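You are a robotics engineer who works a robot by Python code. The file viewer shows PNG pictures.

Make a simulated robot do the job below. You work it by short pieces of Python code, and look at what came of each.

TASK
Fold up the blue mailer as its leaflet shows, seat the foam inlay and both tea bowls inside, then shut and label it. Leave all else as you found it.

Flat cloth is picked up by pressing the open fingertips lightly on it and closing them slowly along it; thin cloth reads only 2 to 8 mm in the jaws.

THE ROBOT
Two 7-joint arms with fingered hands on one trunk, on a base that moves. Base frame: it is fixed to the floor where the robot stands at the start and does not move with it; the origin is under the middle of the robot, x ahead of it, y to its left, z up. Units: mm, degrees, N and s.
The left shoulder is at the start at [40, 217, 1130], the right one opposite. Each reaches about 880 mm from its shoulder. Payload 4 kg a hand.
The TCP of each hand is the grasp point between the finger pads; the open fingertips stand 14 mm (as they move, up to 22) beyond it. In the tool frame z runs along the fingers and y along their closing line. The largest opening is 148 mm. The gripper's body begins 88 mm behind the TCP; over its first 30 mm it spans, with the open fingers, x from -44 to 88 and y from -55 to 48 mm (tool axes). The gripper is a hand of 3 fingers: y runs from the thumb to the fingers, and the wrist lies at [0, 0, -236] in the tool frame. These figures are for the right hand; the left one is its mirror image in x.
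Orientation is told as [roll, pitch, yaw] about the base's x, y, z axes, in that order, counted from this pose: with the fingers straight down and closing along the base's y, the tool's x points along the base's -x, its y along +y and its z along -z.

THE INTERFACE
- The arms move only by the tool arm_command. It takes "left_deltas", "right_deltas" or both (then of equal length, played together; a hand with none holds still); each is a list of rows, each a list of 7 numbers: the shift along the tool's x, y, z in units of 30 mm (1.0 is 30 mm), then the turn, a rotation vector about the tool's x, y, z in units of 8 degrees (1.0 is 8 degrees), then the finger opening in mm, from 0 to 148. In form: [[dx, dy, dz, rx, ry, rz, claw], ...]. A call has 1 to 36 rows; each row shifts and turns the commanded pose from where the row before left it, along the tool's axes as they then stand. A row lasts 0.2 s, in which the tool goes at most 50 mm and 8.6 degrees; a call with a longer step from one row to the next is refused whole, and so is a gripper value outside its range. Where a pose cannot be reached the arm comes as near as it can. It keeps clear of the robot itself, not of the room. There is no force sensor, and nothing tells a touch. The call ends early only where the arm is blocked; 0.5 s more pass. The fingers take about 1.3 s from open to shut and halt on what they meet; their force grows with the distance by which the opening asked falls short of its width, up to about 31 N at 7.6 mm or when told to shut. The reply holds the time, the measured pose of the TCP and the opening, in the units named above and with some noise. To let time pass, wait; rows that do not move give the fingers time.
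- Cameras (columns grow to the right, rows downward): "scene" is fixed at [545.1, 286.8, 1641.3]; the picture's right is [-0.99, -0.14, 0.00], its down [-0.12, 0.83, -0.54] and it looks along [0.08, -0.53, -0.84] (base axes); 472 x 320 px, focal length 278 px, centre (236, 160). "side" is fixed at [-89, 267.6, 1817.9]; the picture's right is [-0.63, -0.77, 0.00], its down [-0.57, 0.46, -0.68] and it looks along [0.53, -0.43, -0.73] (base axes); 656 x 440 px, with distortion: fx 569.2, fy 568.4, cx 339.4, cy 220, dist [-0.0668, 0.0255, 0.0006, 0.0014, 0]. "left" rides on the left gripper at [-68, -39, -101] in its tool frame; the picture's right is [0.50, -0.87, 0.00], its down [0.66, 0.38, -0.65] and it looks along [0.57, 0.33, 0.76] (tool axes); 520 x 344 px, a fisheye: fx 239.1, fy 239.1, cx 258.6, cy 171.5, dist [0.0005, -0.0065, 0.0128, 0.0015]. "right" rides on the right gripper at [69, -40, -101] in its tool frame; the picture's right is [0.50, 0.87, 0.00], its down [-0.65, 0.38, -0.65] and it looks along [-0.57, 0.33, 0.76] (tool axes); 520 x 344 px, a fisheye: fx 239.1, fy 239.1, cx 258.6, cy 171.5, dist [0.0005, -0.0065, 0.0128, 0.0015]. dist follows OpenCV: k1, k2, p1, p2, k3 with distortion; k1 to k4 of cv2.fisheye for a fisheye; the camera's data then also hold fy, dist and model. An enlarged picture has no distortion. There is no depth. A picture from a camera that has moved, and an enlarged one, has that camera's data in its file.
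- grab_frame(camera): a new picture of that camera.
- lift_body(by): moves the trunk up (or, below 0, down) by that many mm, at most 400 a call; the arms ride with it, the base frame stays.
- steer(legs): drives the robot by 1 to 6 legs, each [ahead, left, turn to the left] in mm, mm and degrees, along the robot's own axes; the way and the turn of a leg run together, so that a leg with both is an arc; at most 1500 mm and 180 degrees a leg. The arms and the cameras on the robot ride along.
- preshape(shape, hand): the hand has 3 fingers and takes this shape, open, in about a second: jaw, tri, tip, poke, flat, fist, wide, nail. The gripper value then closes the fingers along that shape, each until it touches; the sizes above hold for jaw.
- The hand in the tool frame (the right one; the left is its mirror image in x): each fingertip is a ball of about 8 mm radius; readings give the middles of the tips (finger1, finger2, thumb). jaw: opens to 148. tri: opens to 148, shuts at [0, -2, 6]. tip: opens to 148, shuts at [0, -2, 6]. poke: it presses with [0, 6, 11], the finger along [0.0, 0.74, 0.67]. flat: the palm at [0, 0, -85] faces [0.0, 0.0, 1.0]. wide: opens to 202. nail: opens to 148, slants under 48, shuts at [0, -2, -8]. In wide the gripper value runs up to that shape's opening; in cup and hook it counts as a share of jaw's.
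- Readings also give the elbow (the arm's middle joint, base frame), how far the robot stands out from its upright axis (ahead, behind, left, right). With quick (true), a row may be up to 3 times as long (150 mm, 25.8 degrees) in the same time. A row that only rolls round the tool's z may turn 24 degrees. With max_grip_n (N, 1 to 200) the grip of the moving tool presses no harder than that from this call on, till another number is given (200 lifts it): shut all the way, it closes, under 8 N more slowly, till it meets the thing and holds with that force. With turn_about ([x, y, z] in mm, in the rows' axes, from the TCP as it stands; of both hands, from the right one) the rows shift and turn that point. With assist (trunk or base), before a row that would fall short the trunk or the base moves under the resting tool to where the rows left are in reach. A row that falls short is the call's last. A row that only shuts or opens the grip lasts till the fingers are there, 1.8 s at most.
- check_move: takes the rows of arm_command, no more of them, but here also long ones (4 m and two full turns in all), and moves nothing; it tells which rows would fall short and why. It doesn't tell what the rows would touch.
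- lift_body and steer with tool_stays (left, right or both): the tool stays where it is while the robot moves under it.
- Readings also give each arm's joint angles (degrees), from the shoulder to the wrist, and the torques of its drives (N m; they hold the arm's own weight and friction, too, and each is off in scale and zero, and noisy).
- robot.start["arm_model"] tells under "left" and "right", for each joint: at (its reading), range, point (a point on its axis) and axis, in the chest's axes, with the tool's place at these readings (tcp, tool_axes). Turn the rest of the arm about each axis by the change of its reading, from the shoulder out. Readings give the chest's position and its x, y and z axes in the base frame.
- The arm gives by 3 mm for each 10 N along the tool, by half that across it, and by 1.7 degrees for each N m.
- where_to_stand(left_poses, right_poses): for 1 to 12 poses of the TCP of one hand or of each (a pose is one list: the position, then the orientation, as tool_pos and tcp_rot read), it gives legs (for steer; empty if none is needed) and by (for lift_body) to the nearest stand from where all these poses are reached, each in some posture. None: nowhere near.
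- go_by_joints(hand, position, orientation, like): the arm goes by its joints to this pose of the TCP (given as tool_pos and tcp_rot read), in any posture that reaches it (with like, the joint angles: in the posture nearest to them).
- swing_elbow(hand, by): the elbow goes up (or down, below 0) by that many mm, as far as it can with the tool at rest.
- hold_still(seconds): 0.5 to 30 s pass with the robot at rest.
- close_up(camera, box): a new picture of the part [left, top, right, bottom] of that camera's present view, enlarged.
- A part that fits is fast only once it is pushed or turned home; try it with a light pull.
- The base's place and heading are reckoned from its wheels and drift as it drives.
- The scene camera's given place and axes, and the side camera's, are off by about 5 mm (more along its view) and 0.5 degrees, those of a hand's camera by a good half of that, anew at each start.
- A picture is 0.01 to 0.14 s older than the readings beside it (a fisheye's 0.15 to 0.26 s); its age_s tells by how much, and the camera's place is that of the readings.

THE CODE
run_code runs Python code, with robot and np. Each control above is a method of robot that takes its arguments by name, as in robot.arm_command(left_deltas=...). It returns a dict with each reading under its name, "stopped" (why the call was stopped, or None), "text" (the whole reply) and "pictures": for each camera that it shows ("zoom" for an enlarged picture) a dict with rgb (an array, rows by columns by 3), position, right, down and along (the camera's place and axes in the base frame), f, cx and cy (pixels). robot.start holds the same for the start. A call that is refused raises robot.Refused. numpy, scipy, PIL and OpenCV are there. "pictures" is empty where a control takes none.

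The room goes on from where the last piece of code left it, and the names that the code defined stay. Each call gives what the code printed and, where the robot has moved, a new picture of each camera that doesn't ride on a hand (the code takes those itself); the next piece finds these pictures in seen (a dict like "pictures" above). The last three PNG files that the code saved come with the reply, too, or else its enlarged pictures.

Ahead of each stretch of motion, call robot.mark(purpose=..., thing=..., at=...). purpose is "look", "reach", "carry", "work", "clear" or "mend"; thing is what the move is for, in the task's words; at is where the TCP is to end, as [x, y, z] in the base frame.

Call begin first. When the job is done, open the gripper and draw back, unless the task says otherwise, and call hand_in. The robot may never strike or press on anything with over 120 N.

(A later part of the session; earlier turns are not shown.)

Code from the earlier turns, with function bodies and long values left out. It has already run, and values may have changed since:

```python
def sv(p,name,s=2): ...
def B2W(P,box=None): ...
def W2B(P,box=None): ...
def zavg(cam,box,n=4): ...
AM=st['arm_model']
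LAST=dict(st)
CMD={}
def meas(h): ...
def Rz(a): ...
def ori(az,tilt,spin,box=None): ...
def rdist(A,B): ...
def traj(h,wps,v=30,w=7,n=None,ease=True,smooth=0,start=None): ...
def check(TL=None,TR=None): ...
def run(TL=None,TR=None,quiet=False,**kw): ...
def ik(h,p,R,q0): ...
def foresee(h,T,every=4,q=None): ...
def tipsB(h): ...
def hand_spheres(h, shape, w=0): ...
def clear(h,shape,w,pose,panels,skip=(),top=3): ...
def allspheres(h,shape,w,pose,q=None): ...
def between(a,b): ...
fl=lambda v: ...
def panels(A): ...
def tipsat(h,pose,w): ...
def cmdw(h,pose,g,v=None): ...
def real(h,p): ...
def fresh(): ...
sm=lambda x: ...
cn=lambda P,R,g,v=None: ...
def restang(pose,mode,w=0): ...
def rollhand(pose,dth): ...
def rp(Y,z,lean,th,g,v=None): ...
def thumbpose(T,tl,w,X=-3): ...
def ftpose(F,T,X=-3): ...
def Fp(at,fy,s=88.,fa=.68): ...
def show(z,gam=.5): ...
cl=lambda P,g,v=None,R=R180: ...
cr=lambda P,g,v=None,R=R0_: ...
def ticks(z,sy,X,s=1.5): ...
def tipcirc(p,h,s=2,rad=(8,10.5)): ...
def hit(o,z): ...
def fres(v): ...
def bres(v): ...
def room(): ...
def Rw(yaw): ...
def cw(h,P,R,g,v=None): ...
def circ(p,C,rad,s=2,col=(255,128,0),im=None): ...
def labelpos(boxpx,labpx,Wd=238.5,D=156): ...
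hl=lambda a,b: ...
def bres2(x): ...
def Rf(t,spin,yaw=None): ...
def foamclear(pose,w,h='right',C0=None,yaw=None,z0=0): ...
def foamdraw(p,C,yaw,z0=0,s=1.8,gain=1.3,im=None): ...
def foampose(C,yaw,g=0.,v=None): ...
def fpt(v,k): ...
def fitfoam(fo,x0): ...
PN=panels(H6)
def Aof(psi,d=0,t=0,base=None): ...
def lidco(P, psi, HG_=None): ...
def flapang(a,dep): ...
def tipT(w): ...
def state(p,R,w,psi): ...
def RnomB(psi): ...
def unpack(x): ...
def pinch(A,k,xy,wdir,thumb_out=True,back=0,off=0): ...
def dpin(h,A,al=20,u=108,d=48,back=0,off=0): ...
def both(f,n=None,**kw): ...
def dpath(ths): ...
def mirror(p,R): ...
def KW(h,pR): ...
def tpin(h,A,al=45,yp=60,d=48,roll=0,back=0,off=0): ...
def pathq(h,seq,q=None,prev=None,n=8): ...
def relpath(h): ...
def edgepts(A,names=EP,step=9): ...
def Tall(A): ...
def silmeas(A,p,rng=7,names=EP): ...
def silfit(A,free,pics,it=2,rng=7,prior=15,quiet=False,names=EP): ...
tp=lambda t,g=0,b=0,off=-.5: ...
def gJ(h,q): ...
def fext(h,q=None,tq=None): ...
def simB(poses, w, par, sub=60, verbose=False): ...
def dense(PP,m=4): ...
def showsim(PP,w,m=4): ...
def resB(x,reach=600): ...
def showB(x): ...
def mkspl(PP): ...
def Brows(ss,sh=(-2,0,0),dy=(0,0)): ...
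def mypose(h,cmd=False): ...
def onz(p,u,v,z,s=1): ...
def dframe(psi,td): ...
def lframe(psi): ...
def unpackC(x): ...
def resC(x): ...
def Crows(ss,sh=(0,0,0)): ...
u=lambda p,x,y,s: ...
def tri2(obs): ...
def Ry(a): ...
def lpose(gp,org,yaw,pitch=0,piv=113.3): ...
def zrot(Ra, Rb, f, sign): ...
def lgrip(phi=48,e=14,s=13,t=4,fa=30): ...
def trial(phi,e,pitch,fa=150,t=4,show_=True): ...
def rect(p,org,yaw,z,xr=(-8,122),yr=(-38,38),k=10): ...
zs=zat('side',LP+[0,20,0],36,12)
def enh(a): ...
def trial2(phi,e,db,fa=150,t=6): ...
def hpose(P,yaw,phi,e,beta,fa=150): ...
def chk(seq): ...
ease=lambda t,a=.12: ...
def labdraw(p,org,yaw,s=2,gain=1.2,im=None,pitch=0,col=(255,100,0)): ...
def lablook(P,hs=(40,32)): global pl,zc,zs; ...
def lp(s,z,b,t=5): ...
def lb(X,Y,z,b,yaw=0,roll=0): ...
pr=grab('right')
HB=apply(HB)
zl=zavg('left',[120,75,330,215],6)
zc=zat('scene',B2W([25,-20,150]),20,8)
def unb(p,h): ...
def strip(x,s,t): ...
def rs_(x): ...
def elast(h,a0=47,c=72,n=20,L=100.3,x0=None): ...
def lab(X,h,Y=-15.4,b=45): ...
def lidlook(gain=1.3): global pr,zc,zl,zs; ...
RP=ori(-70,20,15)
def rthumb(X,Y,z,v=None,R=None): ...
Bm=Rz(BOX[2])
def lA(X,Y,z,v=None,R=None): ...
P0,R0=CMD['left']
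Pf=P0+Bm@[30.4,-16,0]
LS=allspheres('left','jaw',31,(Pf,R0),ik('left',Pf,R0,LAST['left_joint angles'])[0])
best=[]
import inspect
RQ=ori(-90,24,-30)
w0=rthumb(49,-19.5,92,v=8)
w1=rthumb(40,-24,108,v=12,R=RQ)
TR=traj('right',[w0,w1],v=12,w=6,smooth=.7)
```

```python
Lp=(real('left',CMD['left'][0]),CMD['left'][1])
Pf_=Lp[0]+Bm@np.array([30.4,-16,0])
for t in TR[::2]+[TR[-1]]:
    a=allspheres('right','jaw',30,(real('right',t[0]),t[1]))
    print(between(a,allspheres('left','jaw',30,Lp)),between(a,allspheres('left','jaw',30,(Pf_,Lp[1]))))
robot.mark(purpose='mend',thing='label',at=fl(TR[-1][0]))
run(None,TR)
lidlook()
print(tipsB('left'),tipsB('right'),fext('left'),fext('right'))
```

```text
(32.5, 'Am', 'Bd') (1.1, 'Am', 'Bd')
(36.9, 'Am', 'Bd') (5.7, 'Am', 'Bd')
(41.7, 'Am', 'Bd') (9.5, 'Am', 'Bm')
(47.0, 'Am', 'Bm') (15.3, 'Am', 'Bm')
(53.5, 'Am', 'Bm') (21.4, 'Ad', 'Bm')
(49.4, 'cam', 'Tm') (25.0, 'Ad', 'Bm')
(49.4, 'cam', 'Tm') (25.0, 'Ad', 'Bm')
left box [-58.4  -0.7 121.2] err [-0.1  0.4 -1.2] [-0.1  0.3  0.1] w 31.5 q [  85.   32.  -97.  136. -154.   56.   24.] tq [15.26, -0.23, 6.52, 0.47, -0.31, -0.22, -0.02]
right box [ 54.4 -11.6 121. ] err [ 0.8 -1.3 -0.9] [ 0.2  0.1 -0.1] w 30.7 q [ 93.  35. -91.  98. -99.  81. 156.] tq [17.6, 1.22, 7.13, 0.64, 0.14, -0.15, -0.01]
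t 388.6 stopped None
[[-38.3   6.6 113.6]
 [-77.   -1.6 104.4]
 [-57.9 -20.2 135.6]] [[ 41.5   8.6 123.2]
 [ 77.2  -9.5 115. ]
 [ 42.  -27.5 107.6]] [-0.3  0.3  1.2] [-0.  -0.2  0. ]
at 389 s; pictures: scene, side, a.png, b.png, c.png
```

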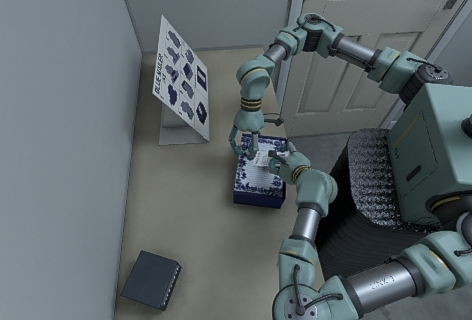

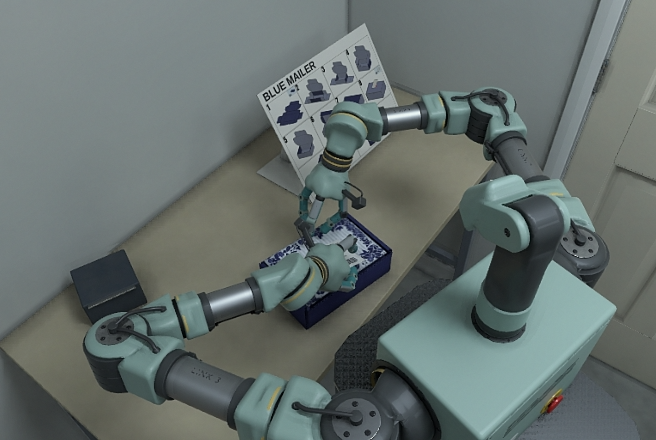

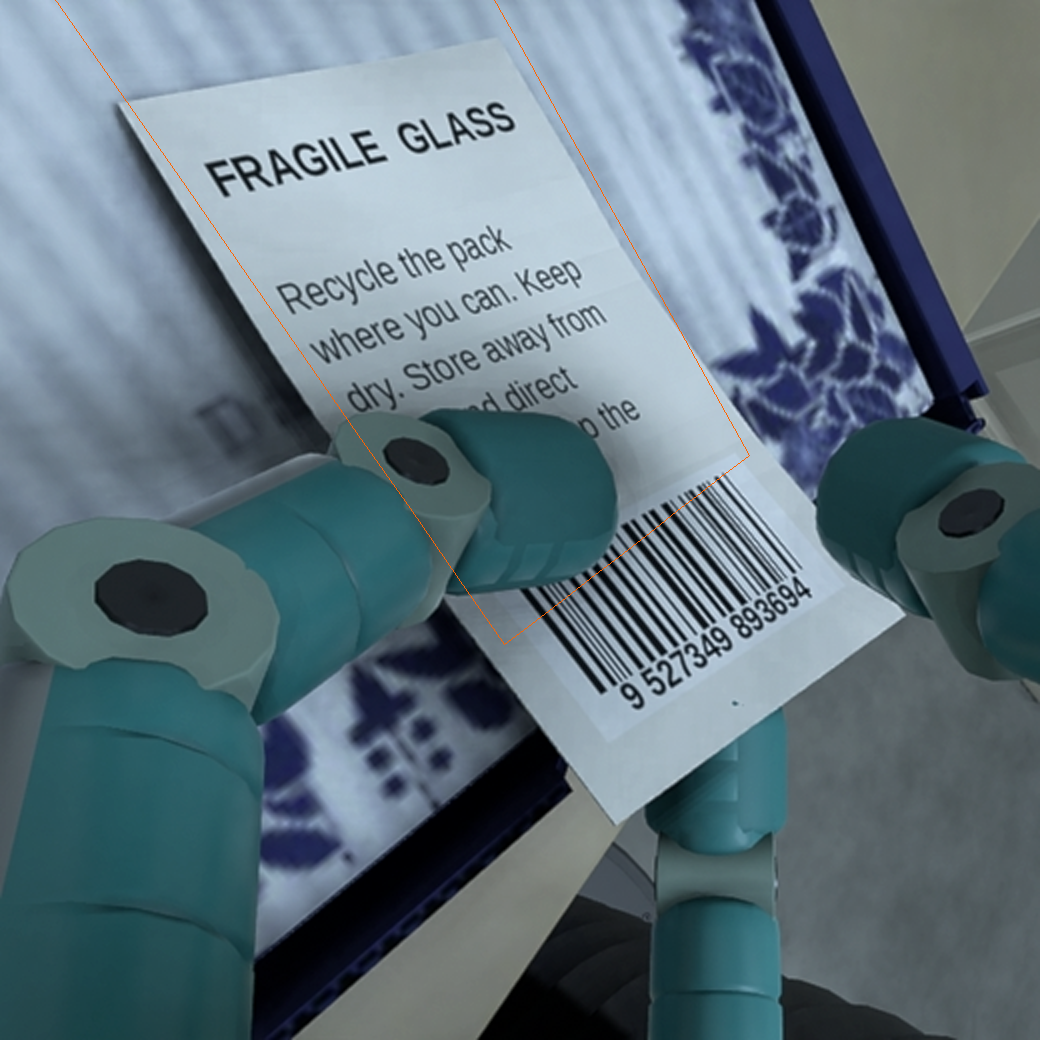

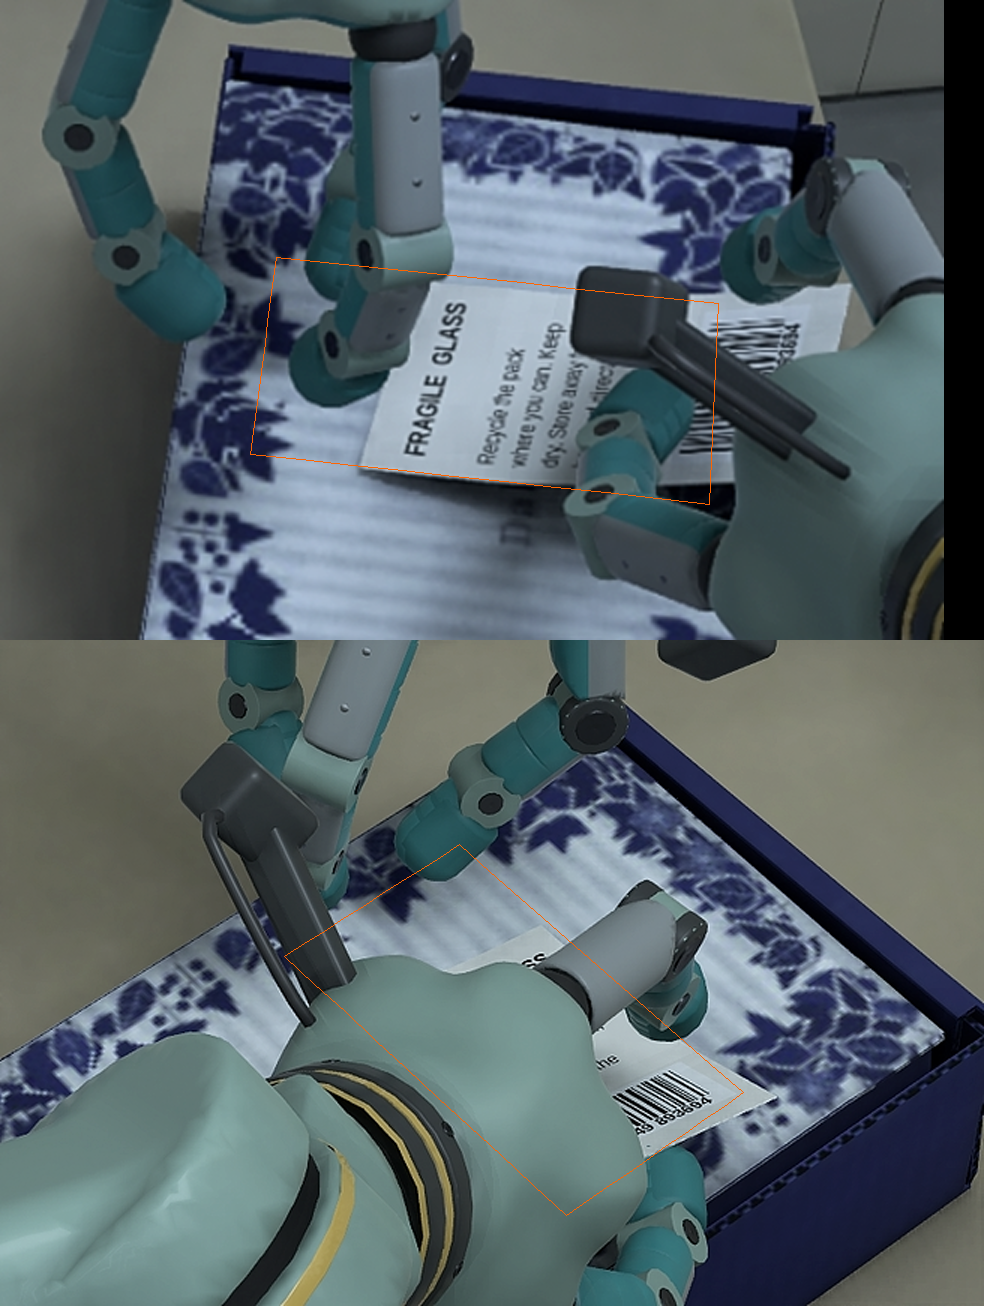

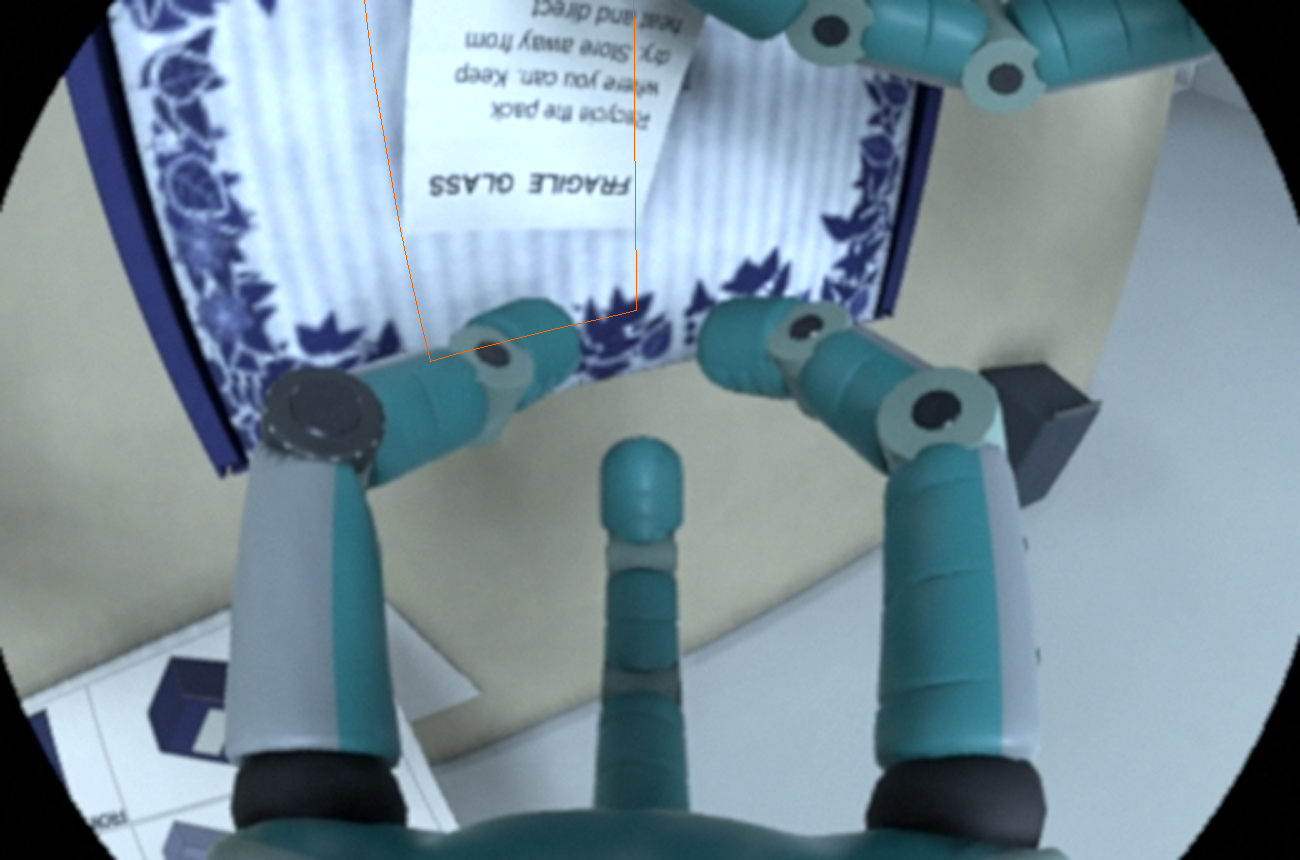

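```python
z=zavg('side',[255,15,405,185],6)
sv(z['rgb'],'a.png',1.5)
z2=zavg('side',[345,55,400,115],8)
sv(z2['rgb'],'b.png',2)
import os; print([f for f in os.listdir('.') if f.endswith('.png')])
```

```text
['r.png', 'a.png', 'c.png', 's.png', 'z0.png', 'z1.png', 'd.png', 'l.png', 'z2.png', 'b.png']
at 389 s; pictures: a.png, b.png
```

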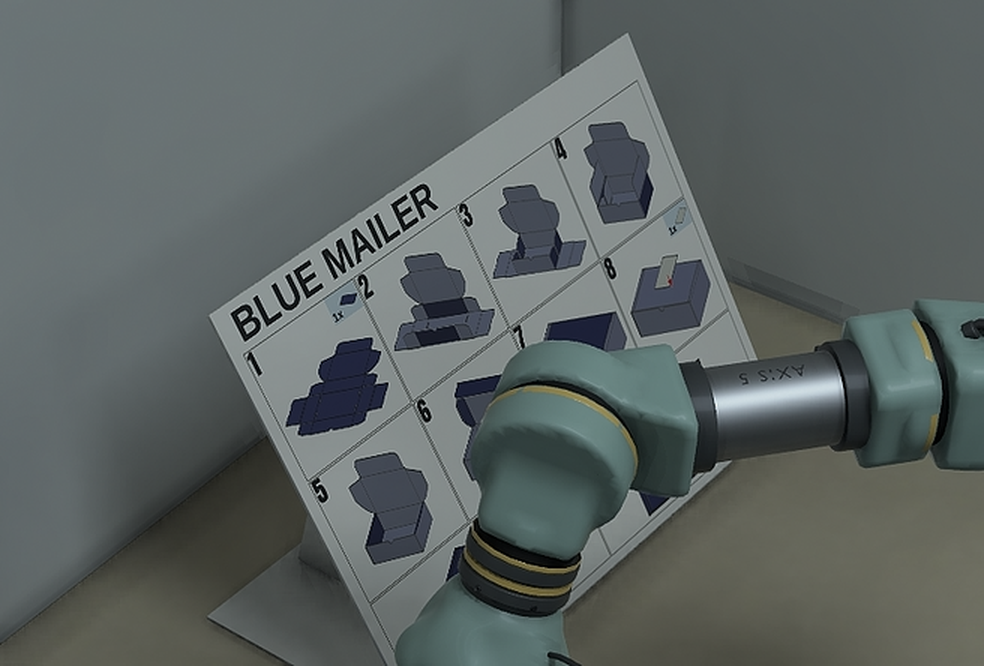

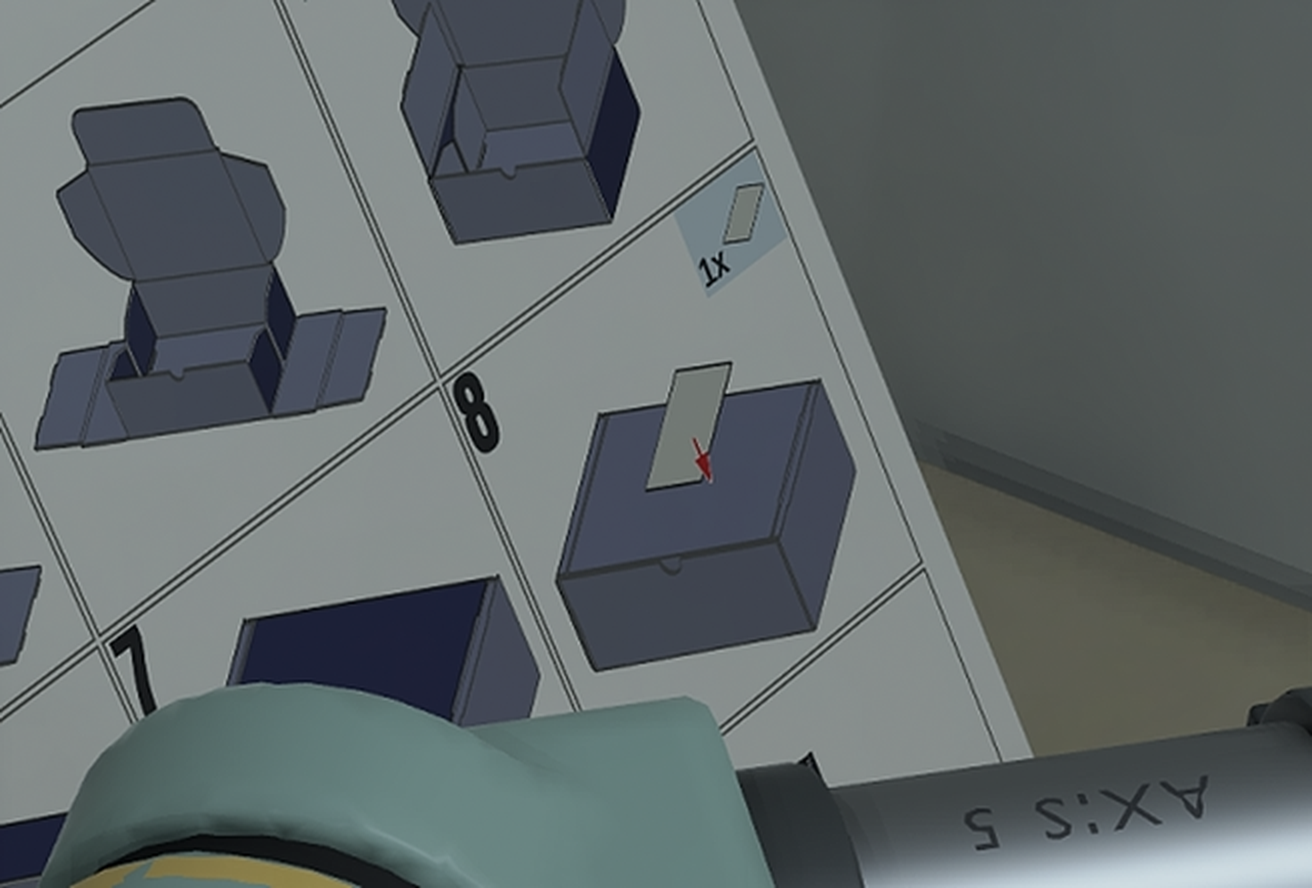

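```python
P0=CMD['left'][0].copy()
TL=traj('left',[(P0+Bm@np.array([4,-15,0]),None,None)],v=3.0)
print(len(TL),check(TL))
robot.mark(purpose='mend',thing='label',at=fl(TL[-1][0]))
run(TL)
lidlook()
print(tipsB('left'),fext('left'))
```

```text
8 every row is in reach
left fingertips at the last pose, as now bent (base frame): [[488.0, -202.0, 916.0], [449.0, -211.0, 907.0], [469.0, -229.0, 938.0]]
left box [-54.1 -16.1 122.1] err [ 0.2 -0.  -0.3] [-0.   0.4  0.1] w 31.5 q [  85.   30.  -97.  134. -155.   57.   24.] tq [15.23, -0.44, 6.87, 0.29, -0.34, -0.17, 0.01]
right box [ 54.4 -11.6 121.1] err [ 0.8 -1.3 -0.8] [ 0.3  0.  -0.1] w 30.7 q [ 93.  35. -91.  98. -99.  81. 156.] tq [18.17, 0.63, 7.18, 0.48, 0.19, -0.1, 0.0]
t 390.5 stopped None
[[-34.   -8.8 114.5]
 [-72.6 -17.  105.4]
 [-53.5 -35.6 136.4]] [-0.6  0.4  1.3]
at 391 s; pictures: scene, side, a.png, b.png, c.png
```

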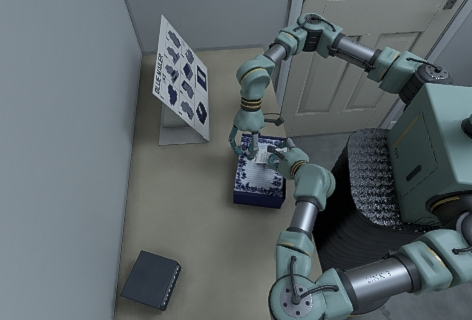

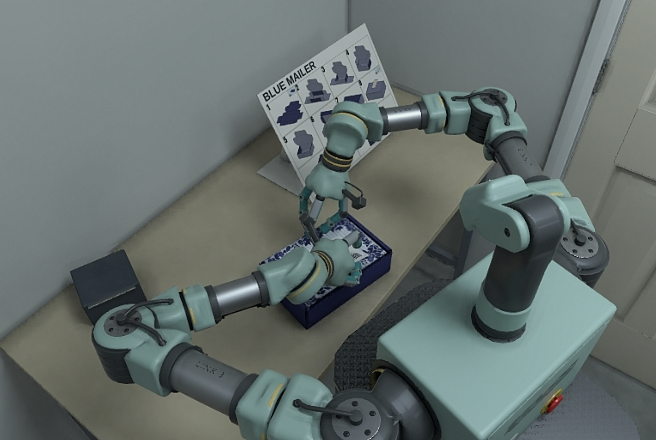

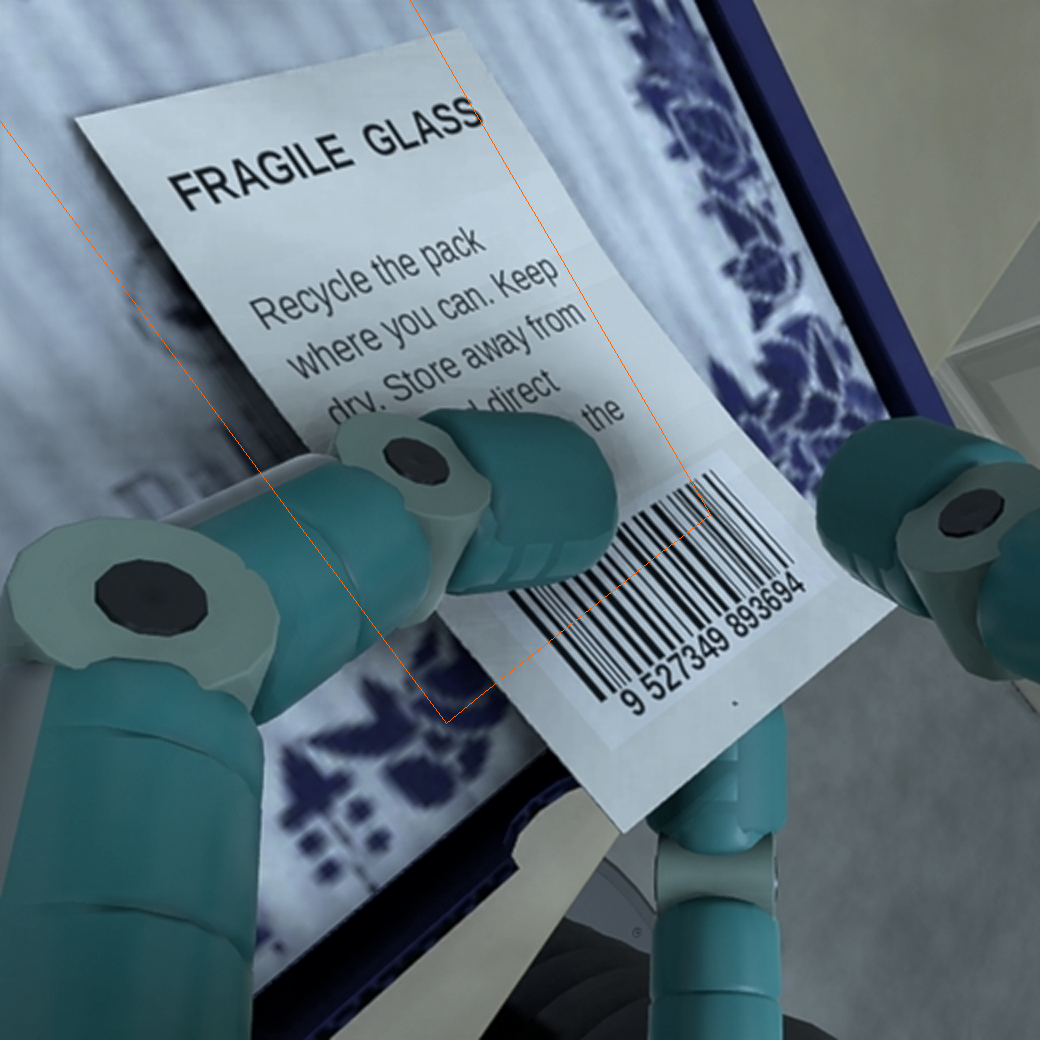

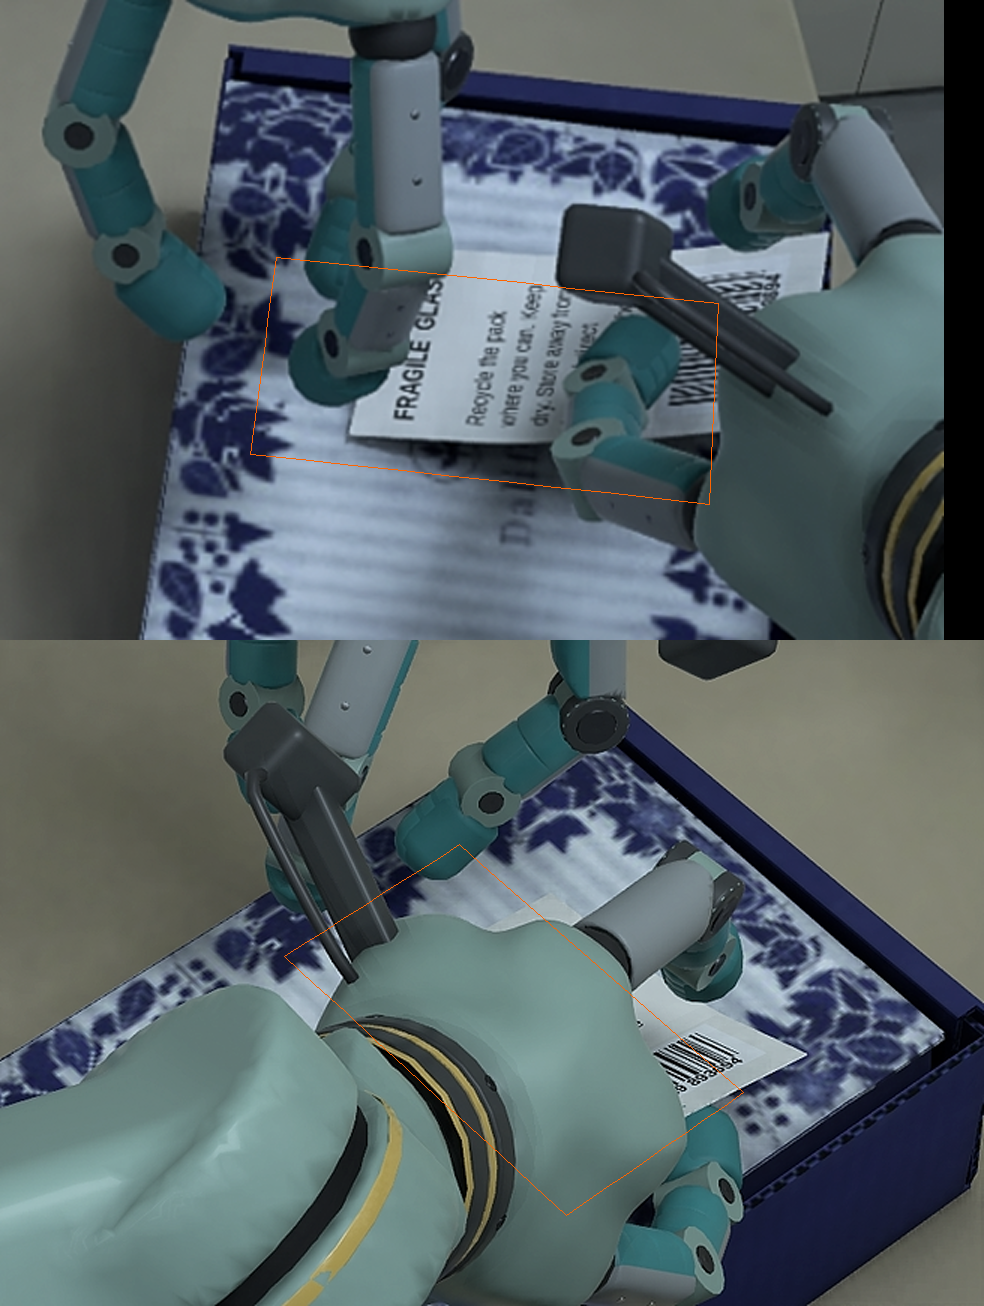

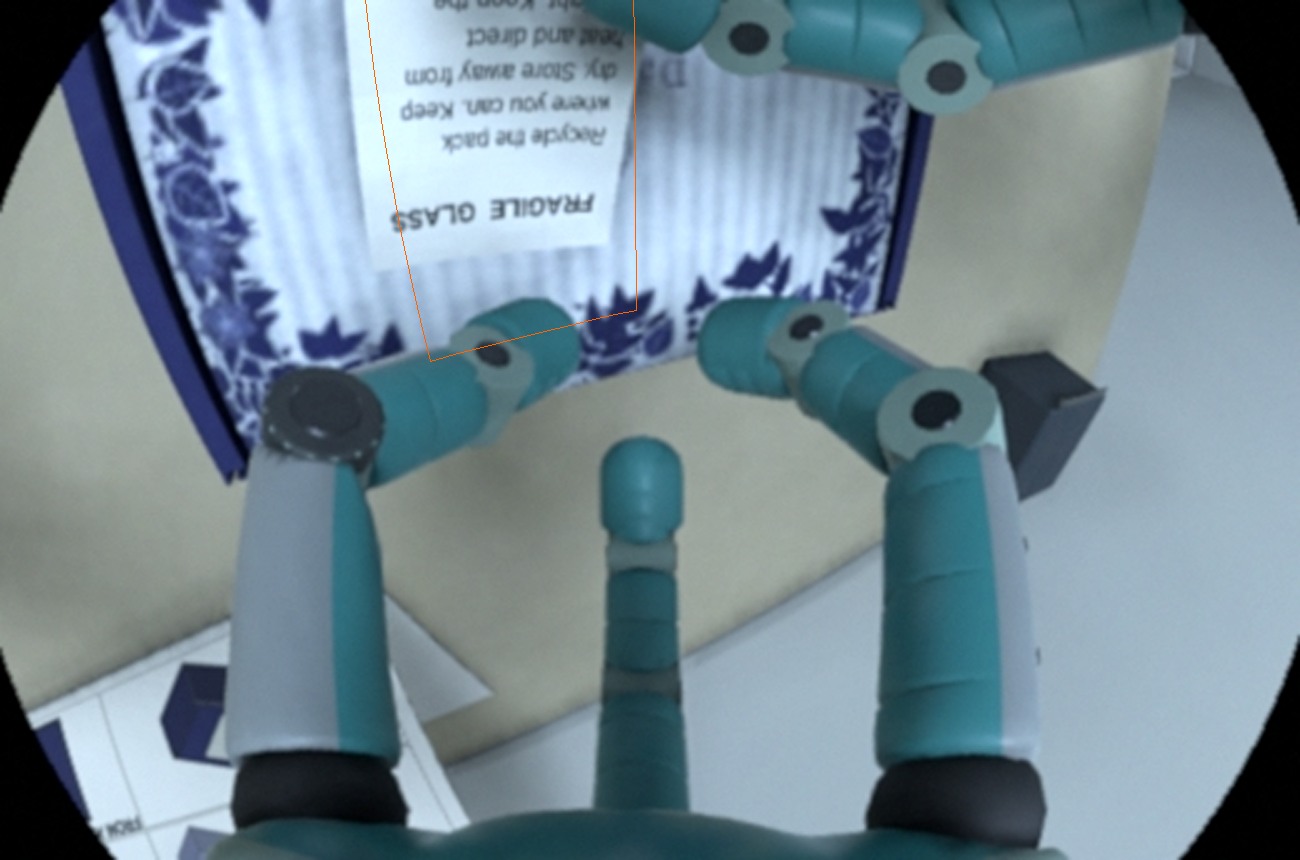

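```python
zlu=unb(zl,'left'); pru=unb(pr,'right')
for n,(x,y) in dict(farL=(76,119),farR=(463,30)).items(): print(n,W2B(onz(zlu,x,y,B2W([0,0,75.7])[2],2)))
for n,(x,y) in dict(farL=(608,244),farR=(376,270)).items(): print(n,'r',W2B(onz(pru,x,y,B2W([0,0,75.7])[2],2.5)))
print('scene farL',W2B(onz(zc,349,435,B2W([0,0,75.7])[2],2)))
X,e=tri2([u(zlu,76,119,2),u(pru,608,244,2.5),u(zc,349,435,2)]); print(W2B(X),e)
X,e=tri2([u(zlu,463,30,2),u(pru,376,270,2.5)]); print(W2B(X),e)
X,e=tri2([u(zlu,896,606,2),u(zc,829,233,2),u(zs,807,1055-640,1.5)]); print('nearR',W2B(X),e)
for z in (113,115,117): print(z,W2B(onz(zlu,623,833,B2W([0,0,z])[2],2)),W2B(onz(zlu,896,606,B2W([0,0,z])[2],2)),W2B(onz(zlu,735,703,B2W([0,0,z])[2],2)))
zz=zavg('left',[235,215,315,295],5); sv(zz,'a.png',1.6)
```

```text
farL [33.7  1.7 75.7]
farR [ 27.1 -56.1  75.7]
farL r [34.3  1.4 75.7]
farR r [ 27.4 -58.4  75.7]
scene farL [33.1  0.8 75.7]
[33.5  1.4 76.4] 0.5893060954316696
[ 28.5 -58.6  72.2] 0.24664587815152575
nearR [-78.6 -50.6 109.9] 1.1284700735229094
113 [-72.5   9.3 113. ] [-76.5 -46.5 113. ] [-70. -14. 113.]
115 [-71.6  10.  115. ] [-75.5 -44.8 115. ] [-69.1 -12.9 115. ]
117 [-70.6  10.7 117. ] [-74.5 -43.1 117. ] [-68.2 -11.8 117. ]
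at 391 s; pictures: a.png
```

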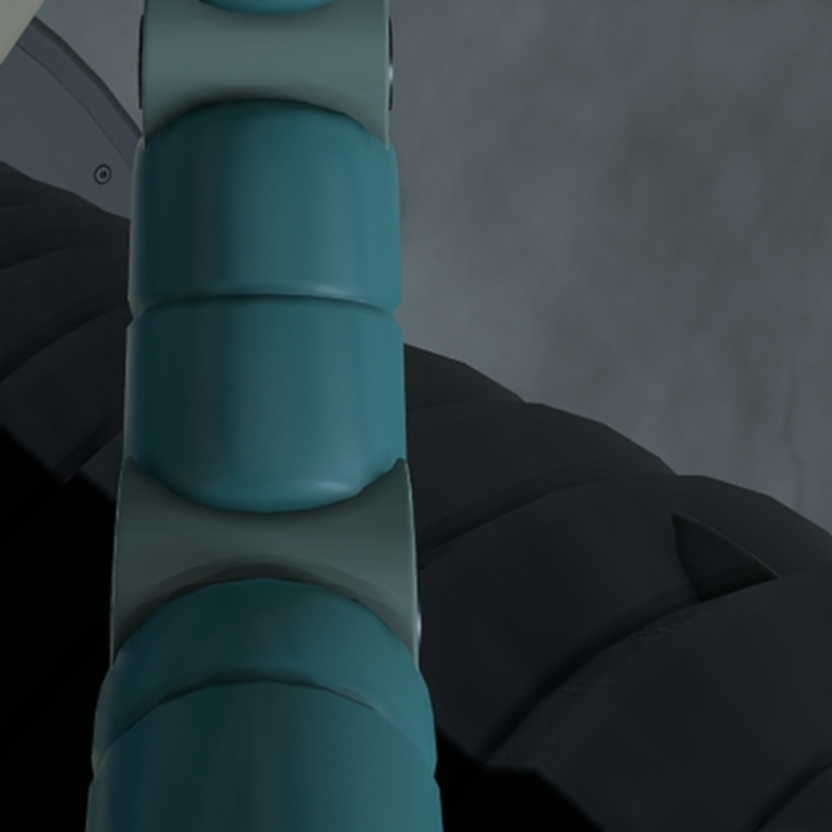

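```python
Lp=(real('left',CMD['left'][0]),CMD['left'][1])
dot=B2W([-70,-14,113])
def lmove(d,yaw,piv,Lp):
    Rr=Rz(yaw); return (piv+Bm@np.array(d,float)+Rr@(Lp[0]-piv),Rr@Lp[1])
Ln=lmove([20,-1.1,-12],8.7,dot,Lp)
TL=traj('left',[cmdw('left',Ln,30)],v=3.2,w=1.3)
print(len(TL),check(TL))
print(tipsat('left',Ln,30))
PN=panels(Aof(HB)) if True else None
print(clear('left','jaw',30,Ln,PN,top=4))
for z in (108,83):
    w=rthumb(38,-20.5,z,R=RQ); print(between(allspheres('right','jaw',30,(real('right',w[0]),w[1])),allspheres('left','jaw',30,Ln)))
print(robot.start['arm_model']['left']['joints'][4] if 'joints' in robot.start['arm_model']['left'] else list(robot.start['arm_model']['left'].keys()))
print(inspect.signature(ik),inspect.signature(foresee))
```

```text
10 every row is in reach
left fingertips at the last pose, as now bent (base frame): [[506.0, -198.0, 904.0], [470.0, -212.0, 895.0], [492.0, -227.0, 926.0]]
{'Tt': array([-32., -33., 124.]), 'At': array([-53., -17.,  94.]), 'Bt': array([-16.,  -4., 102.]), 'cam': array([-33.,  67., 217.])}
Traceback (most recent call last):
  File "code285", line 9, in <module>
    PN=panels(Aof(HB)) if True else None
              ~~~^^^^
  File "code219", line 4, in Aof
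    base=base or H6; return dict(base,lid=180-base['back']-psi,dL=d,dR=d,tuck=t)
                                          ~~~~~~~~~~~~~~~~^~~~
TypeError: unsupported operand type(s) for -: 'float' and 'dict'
at 391 s; pictures: scene, side
```

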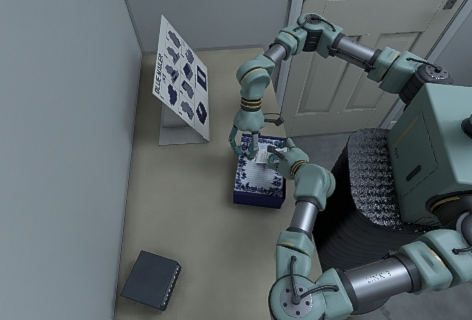

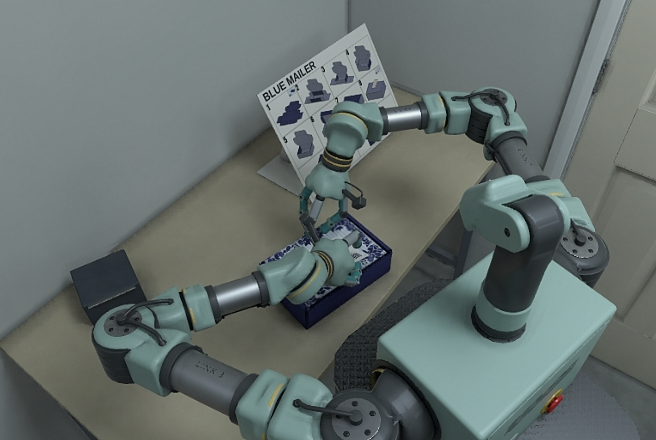

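```python
def lidclear(h,pose,w=30):
    C,r_,tg=hand_spheres(h,'jaw',w); X=W2B(pose[0]+C@pose[1].T)
    lo=np.array([-80,-112,0]); hi=np.array([80,112,77.]); d=np.linalg.norm(np.maximum(0,np.maximum(lo-X,X-hi)),axis=1)-r_
    return [(round(float(d[i]),1),tg[i],X[i].round(0).tolist()) for i in np.argsort(d)[:3]]
print(lidclear('left',Lp)); print(lidclear('left',Ln))
for z in (108,83):
    w=rthumb(38,-20.5,z,R=RQ); print(between(allspheres('right','jaw',30,(real('right',w[0]),w[1])),allspheres('left','jaw',30,Ln)),lidclear('right',(real('right',w[0]),w[1])))
```

```text
[(20.5, 'At', [-73.0, -16.0, 106.0]), (22.3, 'Ad', [-78.0, -10.0, 108.0]), (25.2, 'Ad', [-82.0, -4.0, 111.0])]
[(8.5, 'At', [-53.0, -17.0, 94.0]), (10.3, 'Ad', [-58.0, -12.0, 96.0]), (13.1, 'Ad', [-64.0, -7.0, 99.0])]
(33.2, 'cam', 'Tm') [(23.0, 'Tt', [38.0, -21.0, 108.0]), (27.6, 'Td', [36.0, -26.0, 114.0]), (31.1, 'Bt', [73.0, -2.0, 116.0])]
(16.7, 'cam', 'Tm') [(-2.0, 'Tt', [38.0, -21.0, 83.0]), (2.6, 'Td', [36.0, -26.0, 89.0]), (6.1, 'Bt', [73.0, -2.0, 91.0])]
at 391 s; pictures: none, as the robot has not moved
```

```python
foresee('left',TL,3); print(AM['left']['range'][4])
robot.mark(purpose='mend',thing='label',at=fl(TL[-1][0]))
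run(TL)
lidlook()
print(tipsB('left'),fext('left'))
```

```text
0 [  85.   29.  -97.  133. -154.   56.   24.] 0.0 [ 437.  237. 1092.]
3 [  84.   29.  -96.  133. -158.   60.   26.] 0.1 [ 438.  233. 1084.]
6 [  82.   28.  -95.  133. -161.   64.   27.] 0.1 [ 438.  229. 1075.]
9 [  80.   27.  -94.  133. -164.   67.   27.] 0.1 [ 438.  226. 1066.]
[-164.0, 164.0]
left box [-34.1 -14.1 109.6] err [ 0.2  1.  -0.8] [ 0.1  0.1 -0.3] w 31.5 q [  79.   28.  -93.  134. -164.   68.   26.] tq [15.2, -0.02, 6.78, 0.9, -0.49, -0.23, -0.02]
right box [ 54.6 -11.2 121.1] err [ 1.  -0.9 -0.8] [ 0.2  0.1 -0. ] w 30.7 q [ 92.  35. -91.  98. -99.  81. 156.] tq [18.99, 0.19, 6.77, -0.25, 0.22, 0.02, -0.01]
t 393.1 stopped None
[[-15.3  -3.9 102.1]
 [-52.3 -17.5  92.8]
 [-30.8 -33.3 123.9]] [-0.5  0.2  0.8]
at 393 s; pictures: scene, side, a.png, b.png, c.png
```

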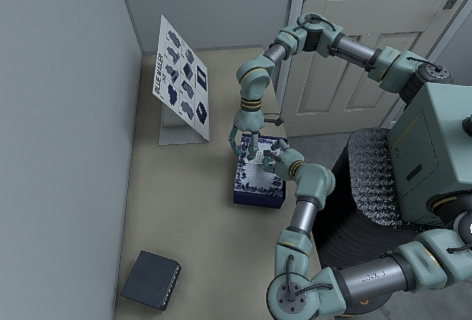

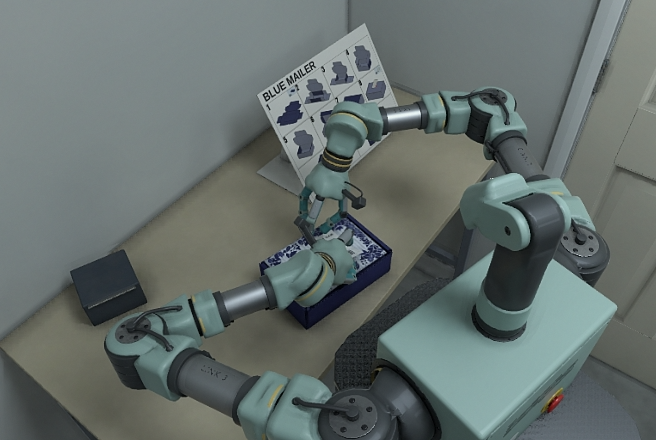

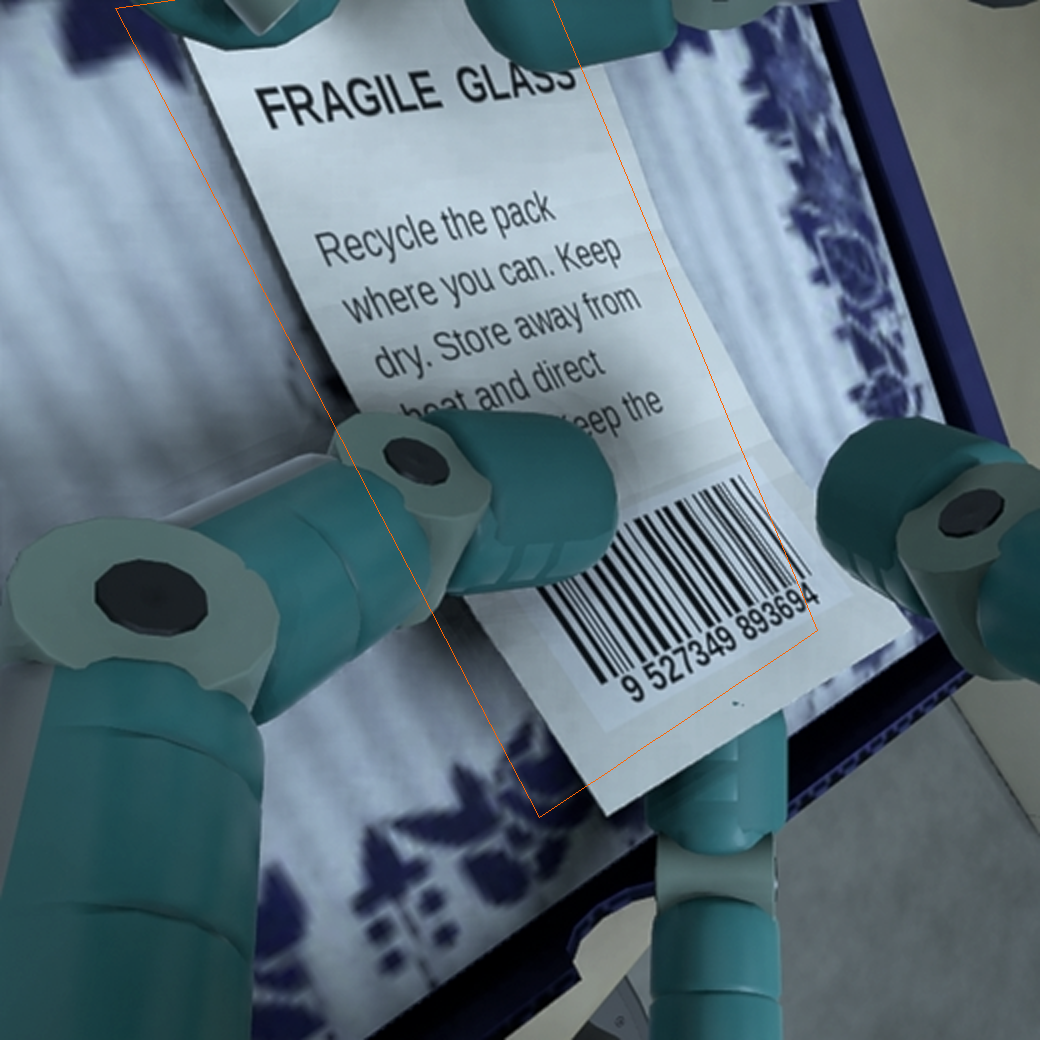

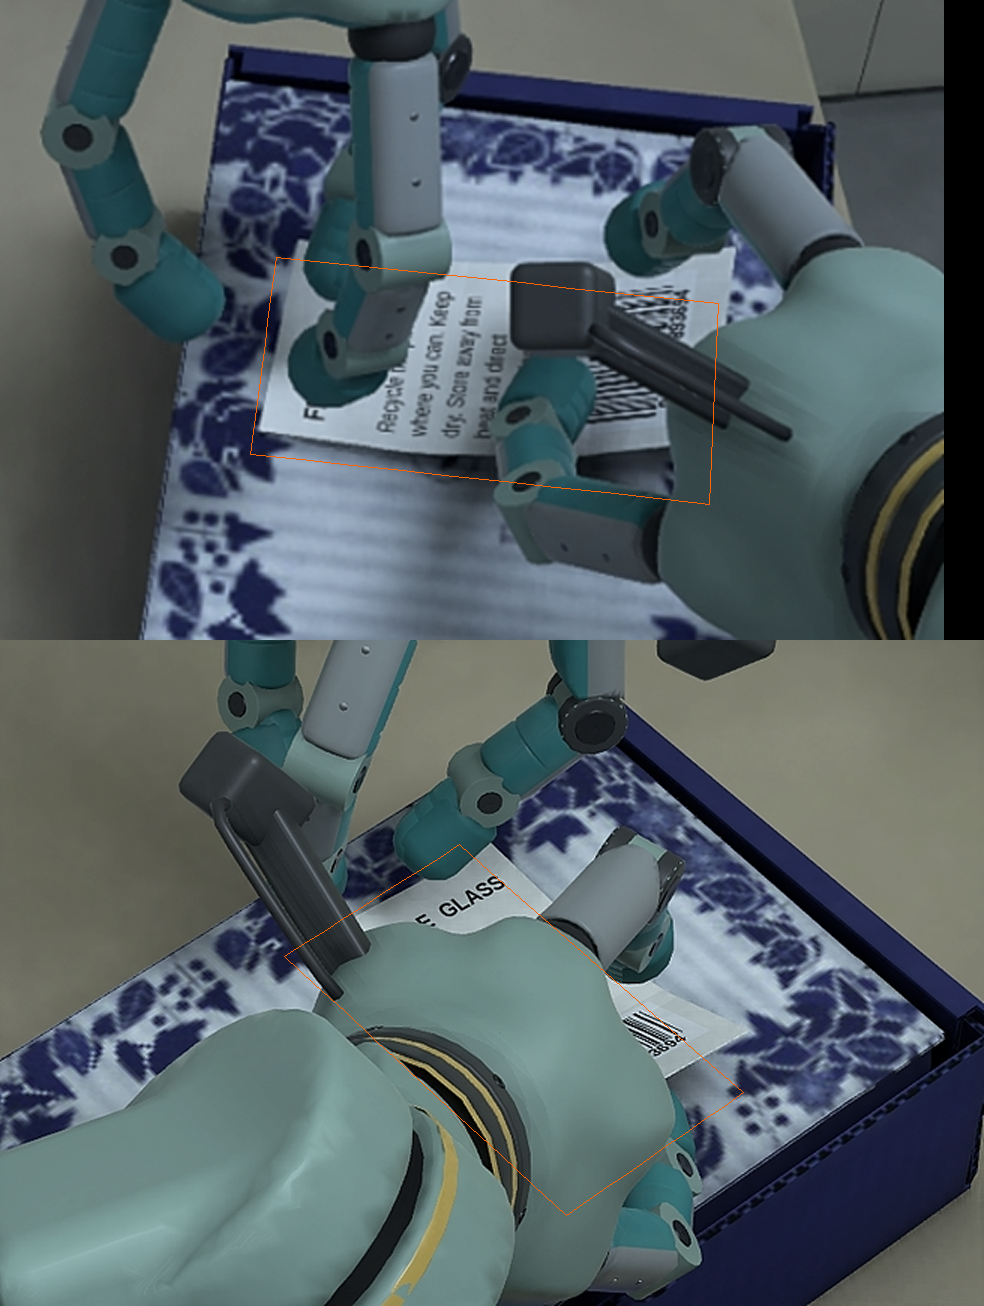

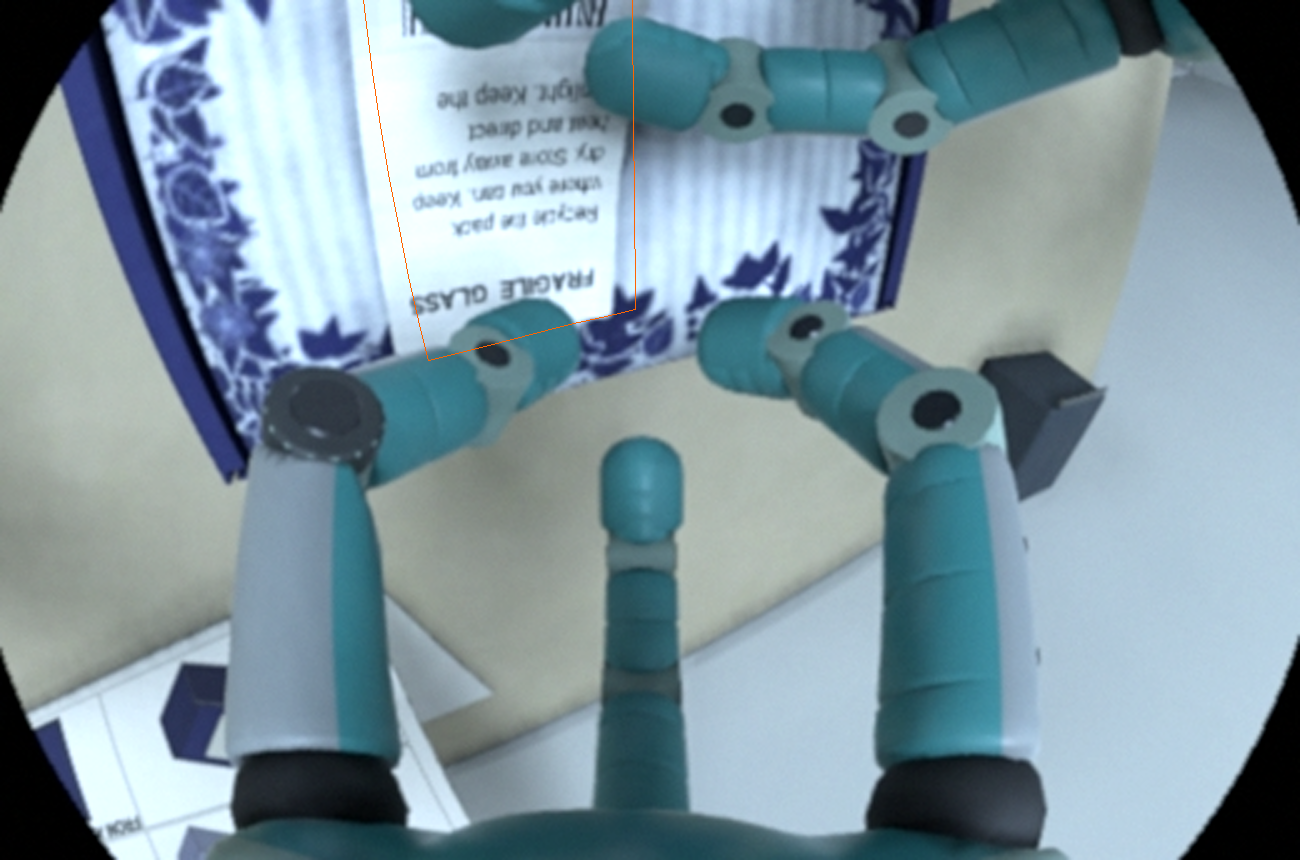

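```python
zlu=unb(zl,'left'); pru=unb(pr,'right'); zL=B2W([0,0,75.7])[2]
print('farL r',W2B(onz(pru,613,313,zL,2.5)),'Redge r',W2B(onz(pru,391,328,zL,2.5)),W2B(onz(pru,375,225,zL,2.5)),'Ledge',W2B(onz(pru,617,215,zL,2.5)))
print('scene farL',W2B(onz(zc,258,431,zL,2)),'farR',W2B(onz(zc,299,239,zL,2)))
print('left Ledge',W2B(onz(zlu,185,42,zL,2)),W2B(onz(zlu,260,205,zL,2)),'Redge',W2B(onz(zlu,605,68,zL,2)),W2B(onz(zlu,660,222,zL,2)))
X,e=tri2([u(zlu,917,625,2),u(zc,735,249,2),u(zs,748,1021-640,1.5)]); print('nearR',W2B(X),e)
for z in (97,99,101,103): print(z,W2B(onz(zlu,607,816,B2W([0,0,z])[2],2)),W2B(onz(zlu,917,625,B2W([0,0,z])[2],2)),W2B(onz(zlu,735,703,B2W([0,0,z])[2],2)))
zz=zavg('left',[235,165,315,245],5); sv(zz,'a.png',1.3)
```

```text
farL r [56.   2.5 75.7] Redge r [ 44.  -58.   75.7] [ 16.3 -55.9  75.7] Ledge [26.7  4.5 75.7]
scene farL [55.6  2.5 75.7] farR [ 51.4 -56.8  75.7]
left Ledge [51.8  3.8 75.7] [32.1  4.8 75.7] Redge [ 38.5 -54.6  75.7] [ 15.  -52.9  75.7]
nearR [-56.5 -50.4 101.4] 2.03020253796389
97 [-54.2   8.4  97. ] [-57.9 -52.8  97. ] [-51.4 -16.   97. ]
99 [-53.5   9.2  99. ] [-57. -51.  99.] [-50.7 -14.8  99. ]
101 [-52.7  10.  101. ] [-56.2 -49.1 101. ] [-49.9 -13.6 101. ]
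103 [-51.9  10.8 103. ] [-55.4 -47.3 103. ] [-49.2 -12.4 103. ]
at 393 s; pictures: a.png
```

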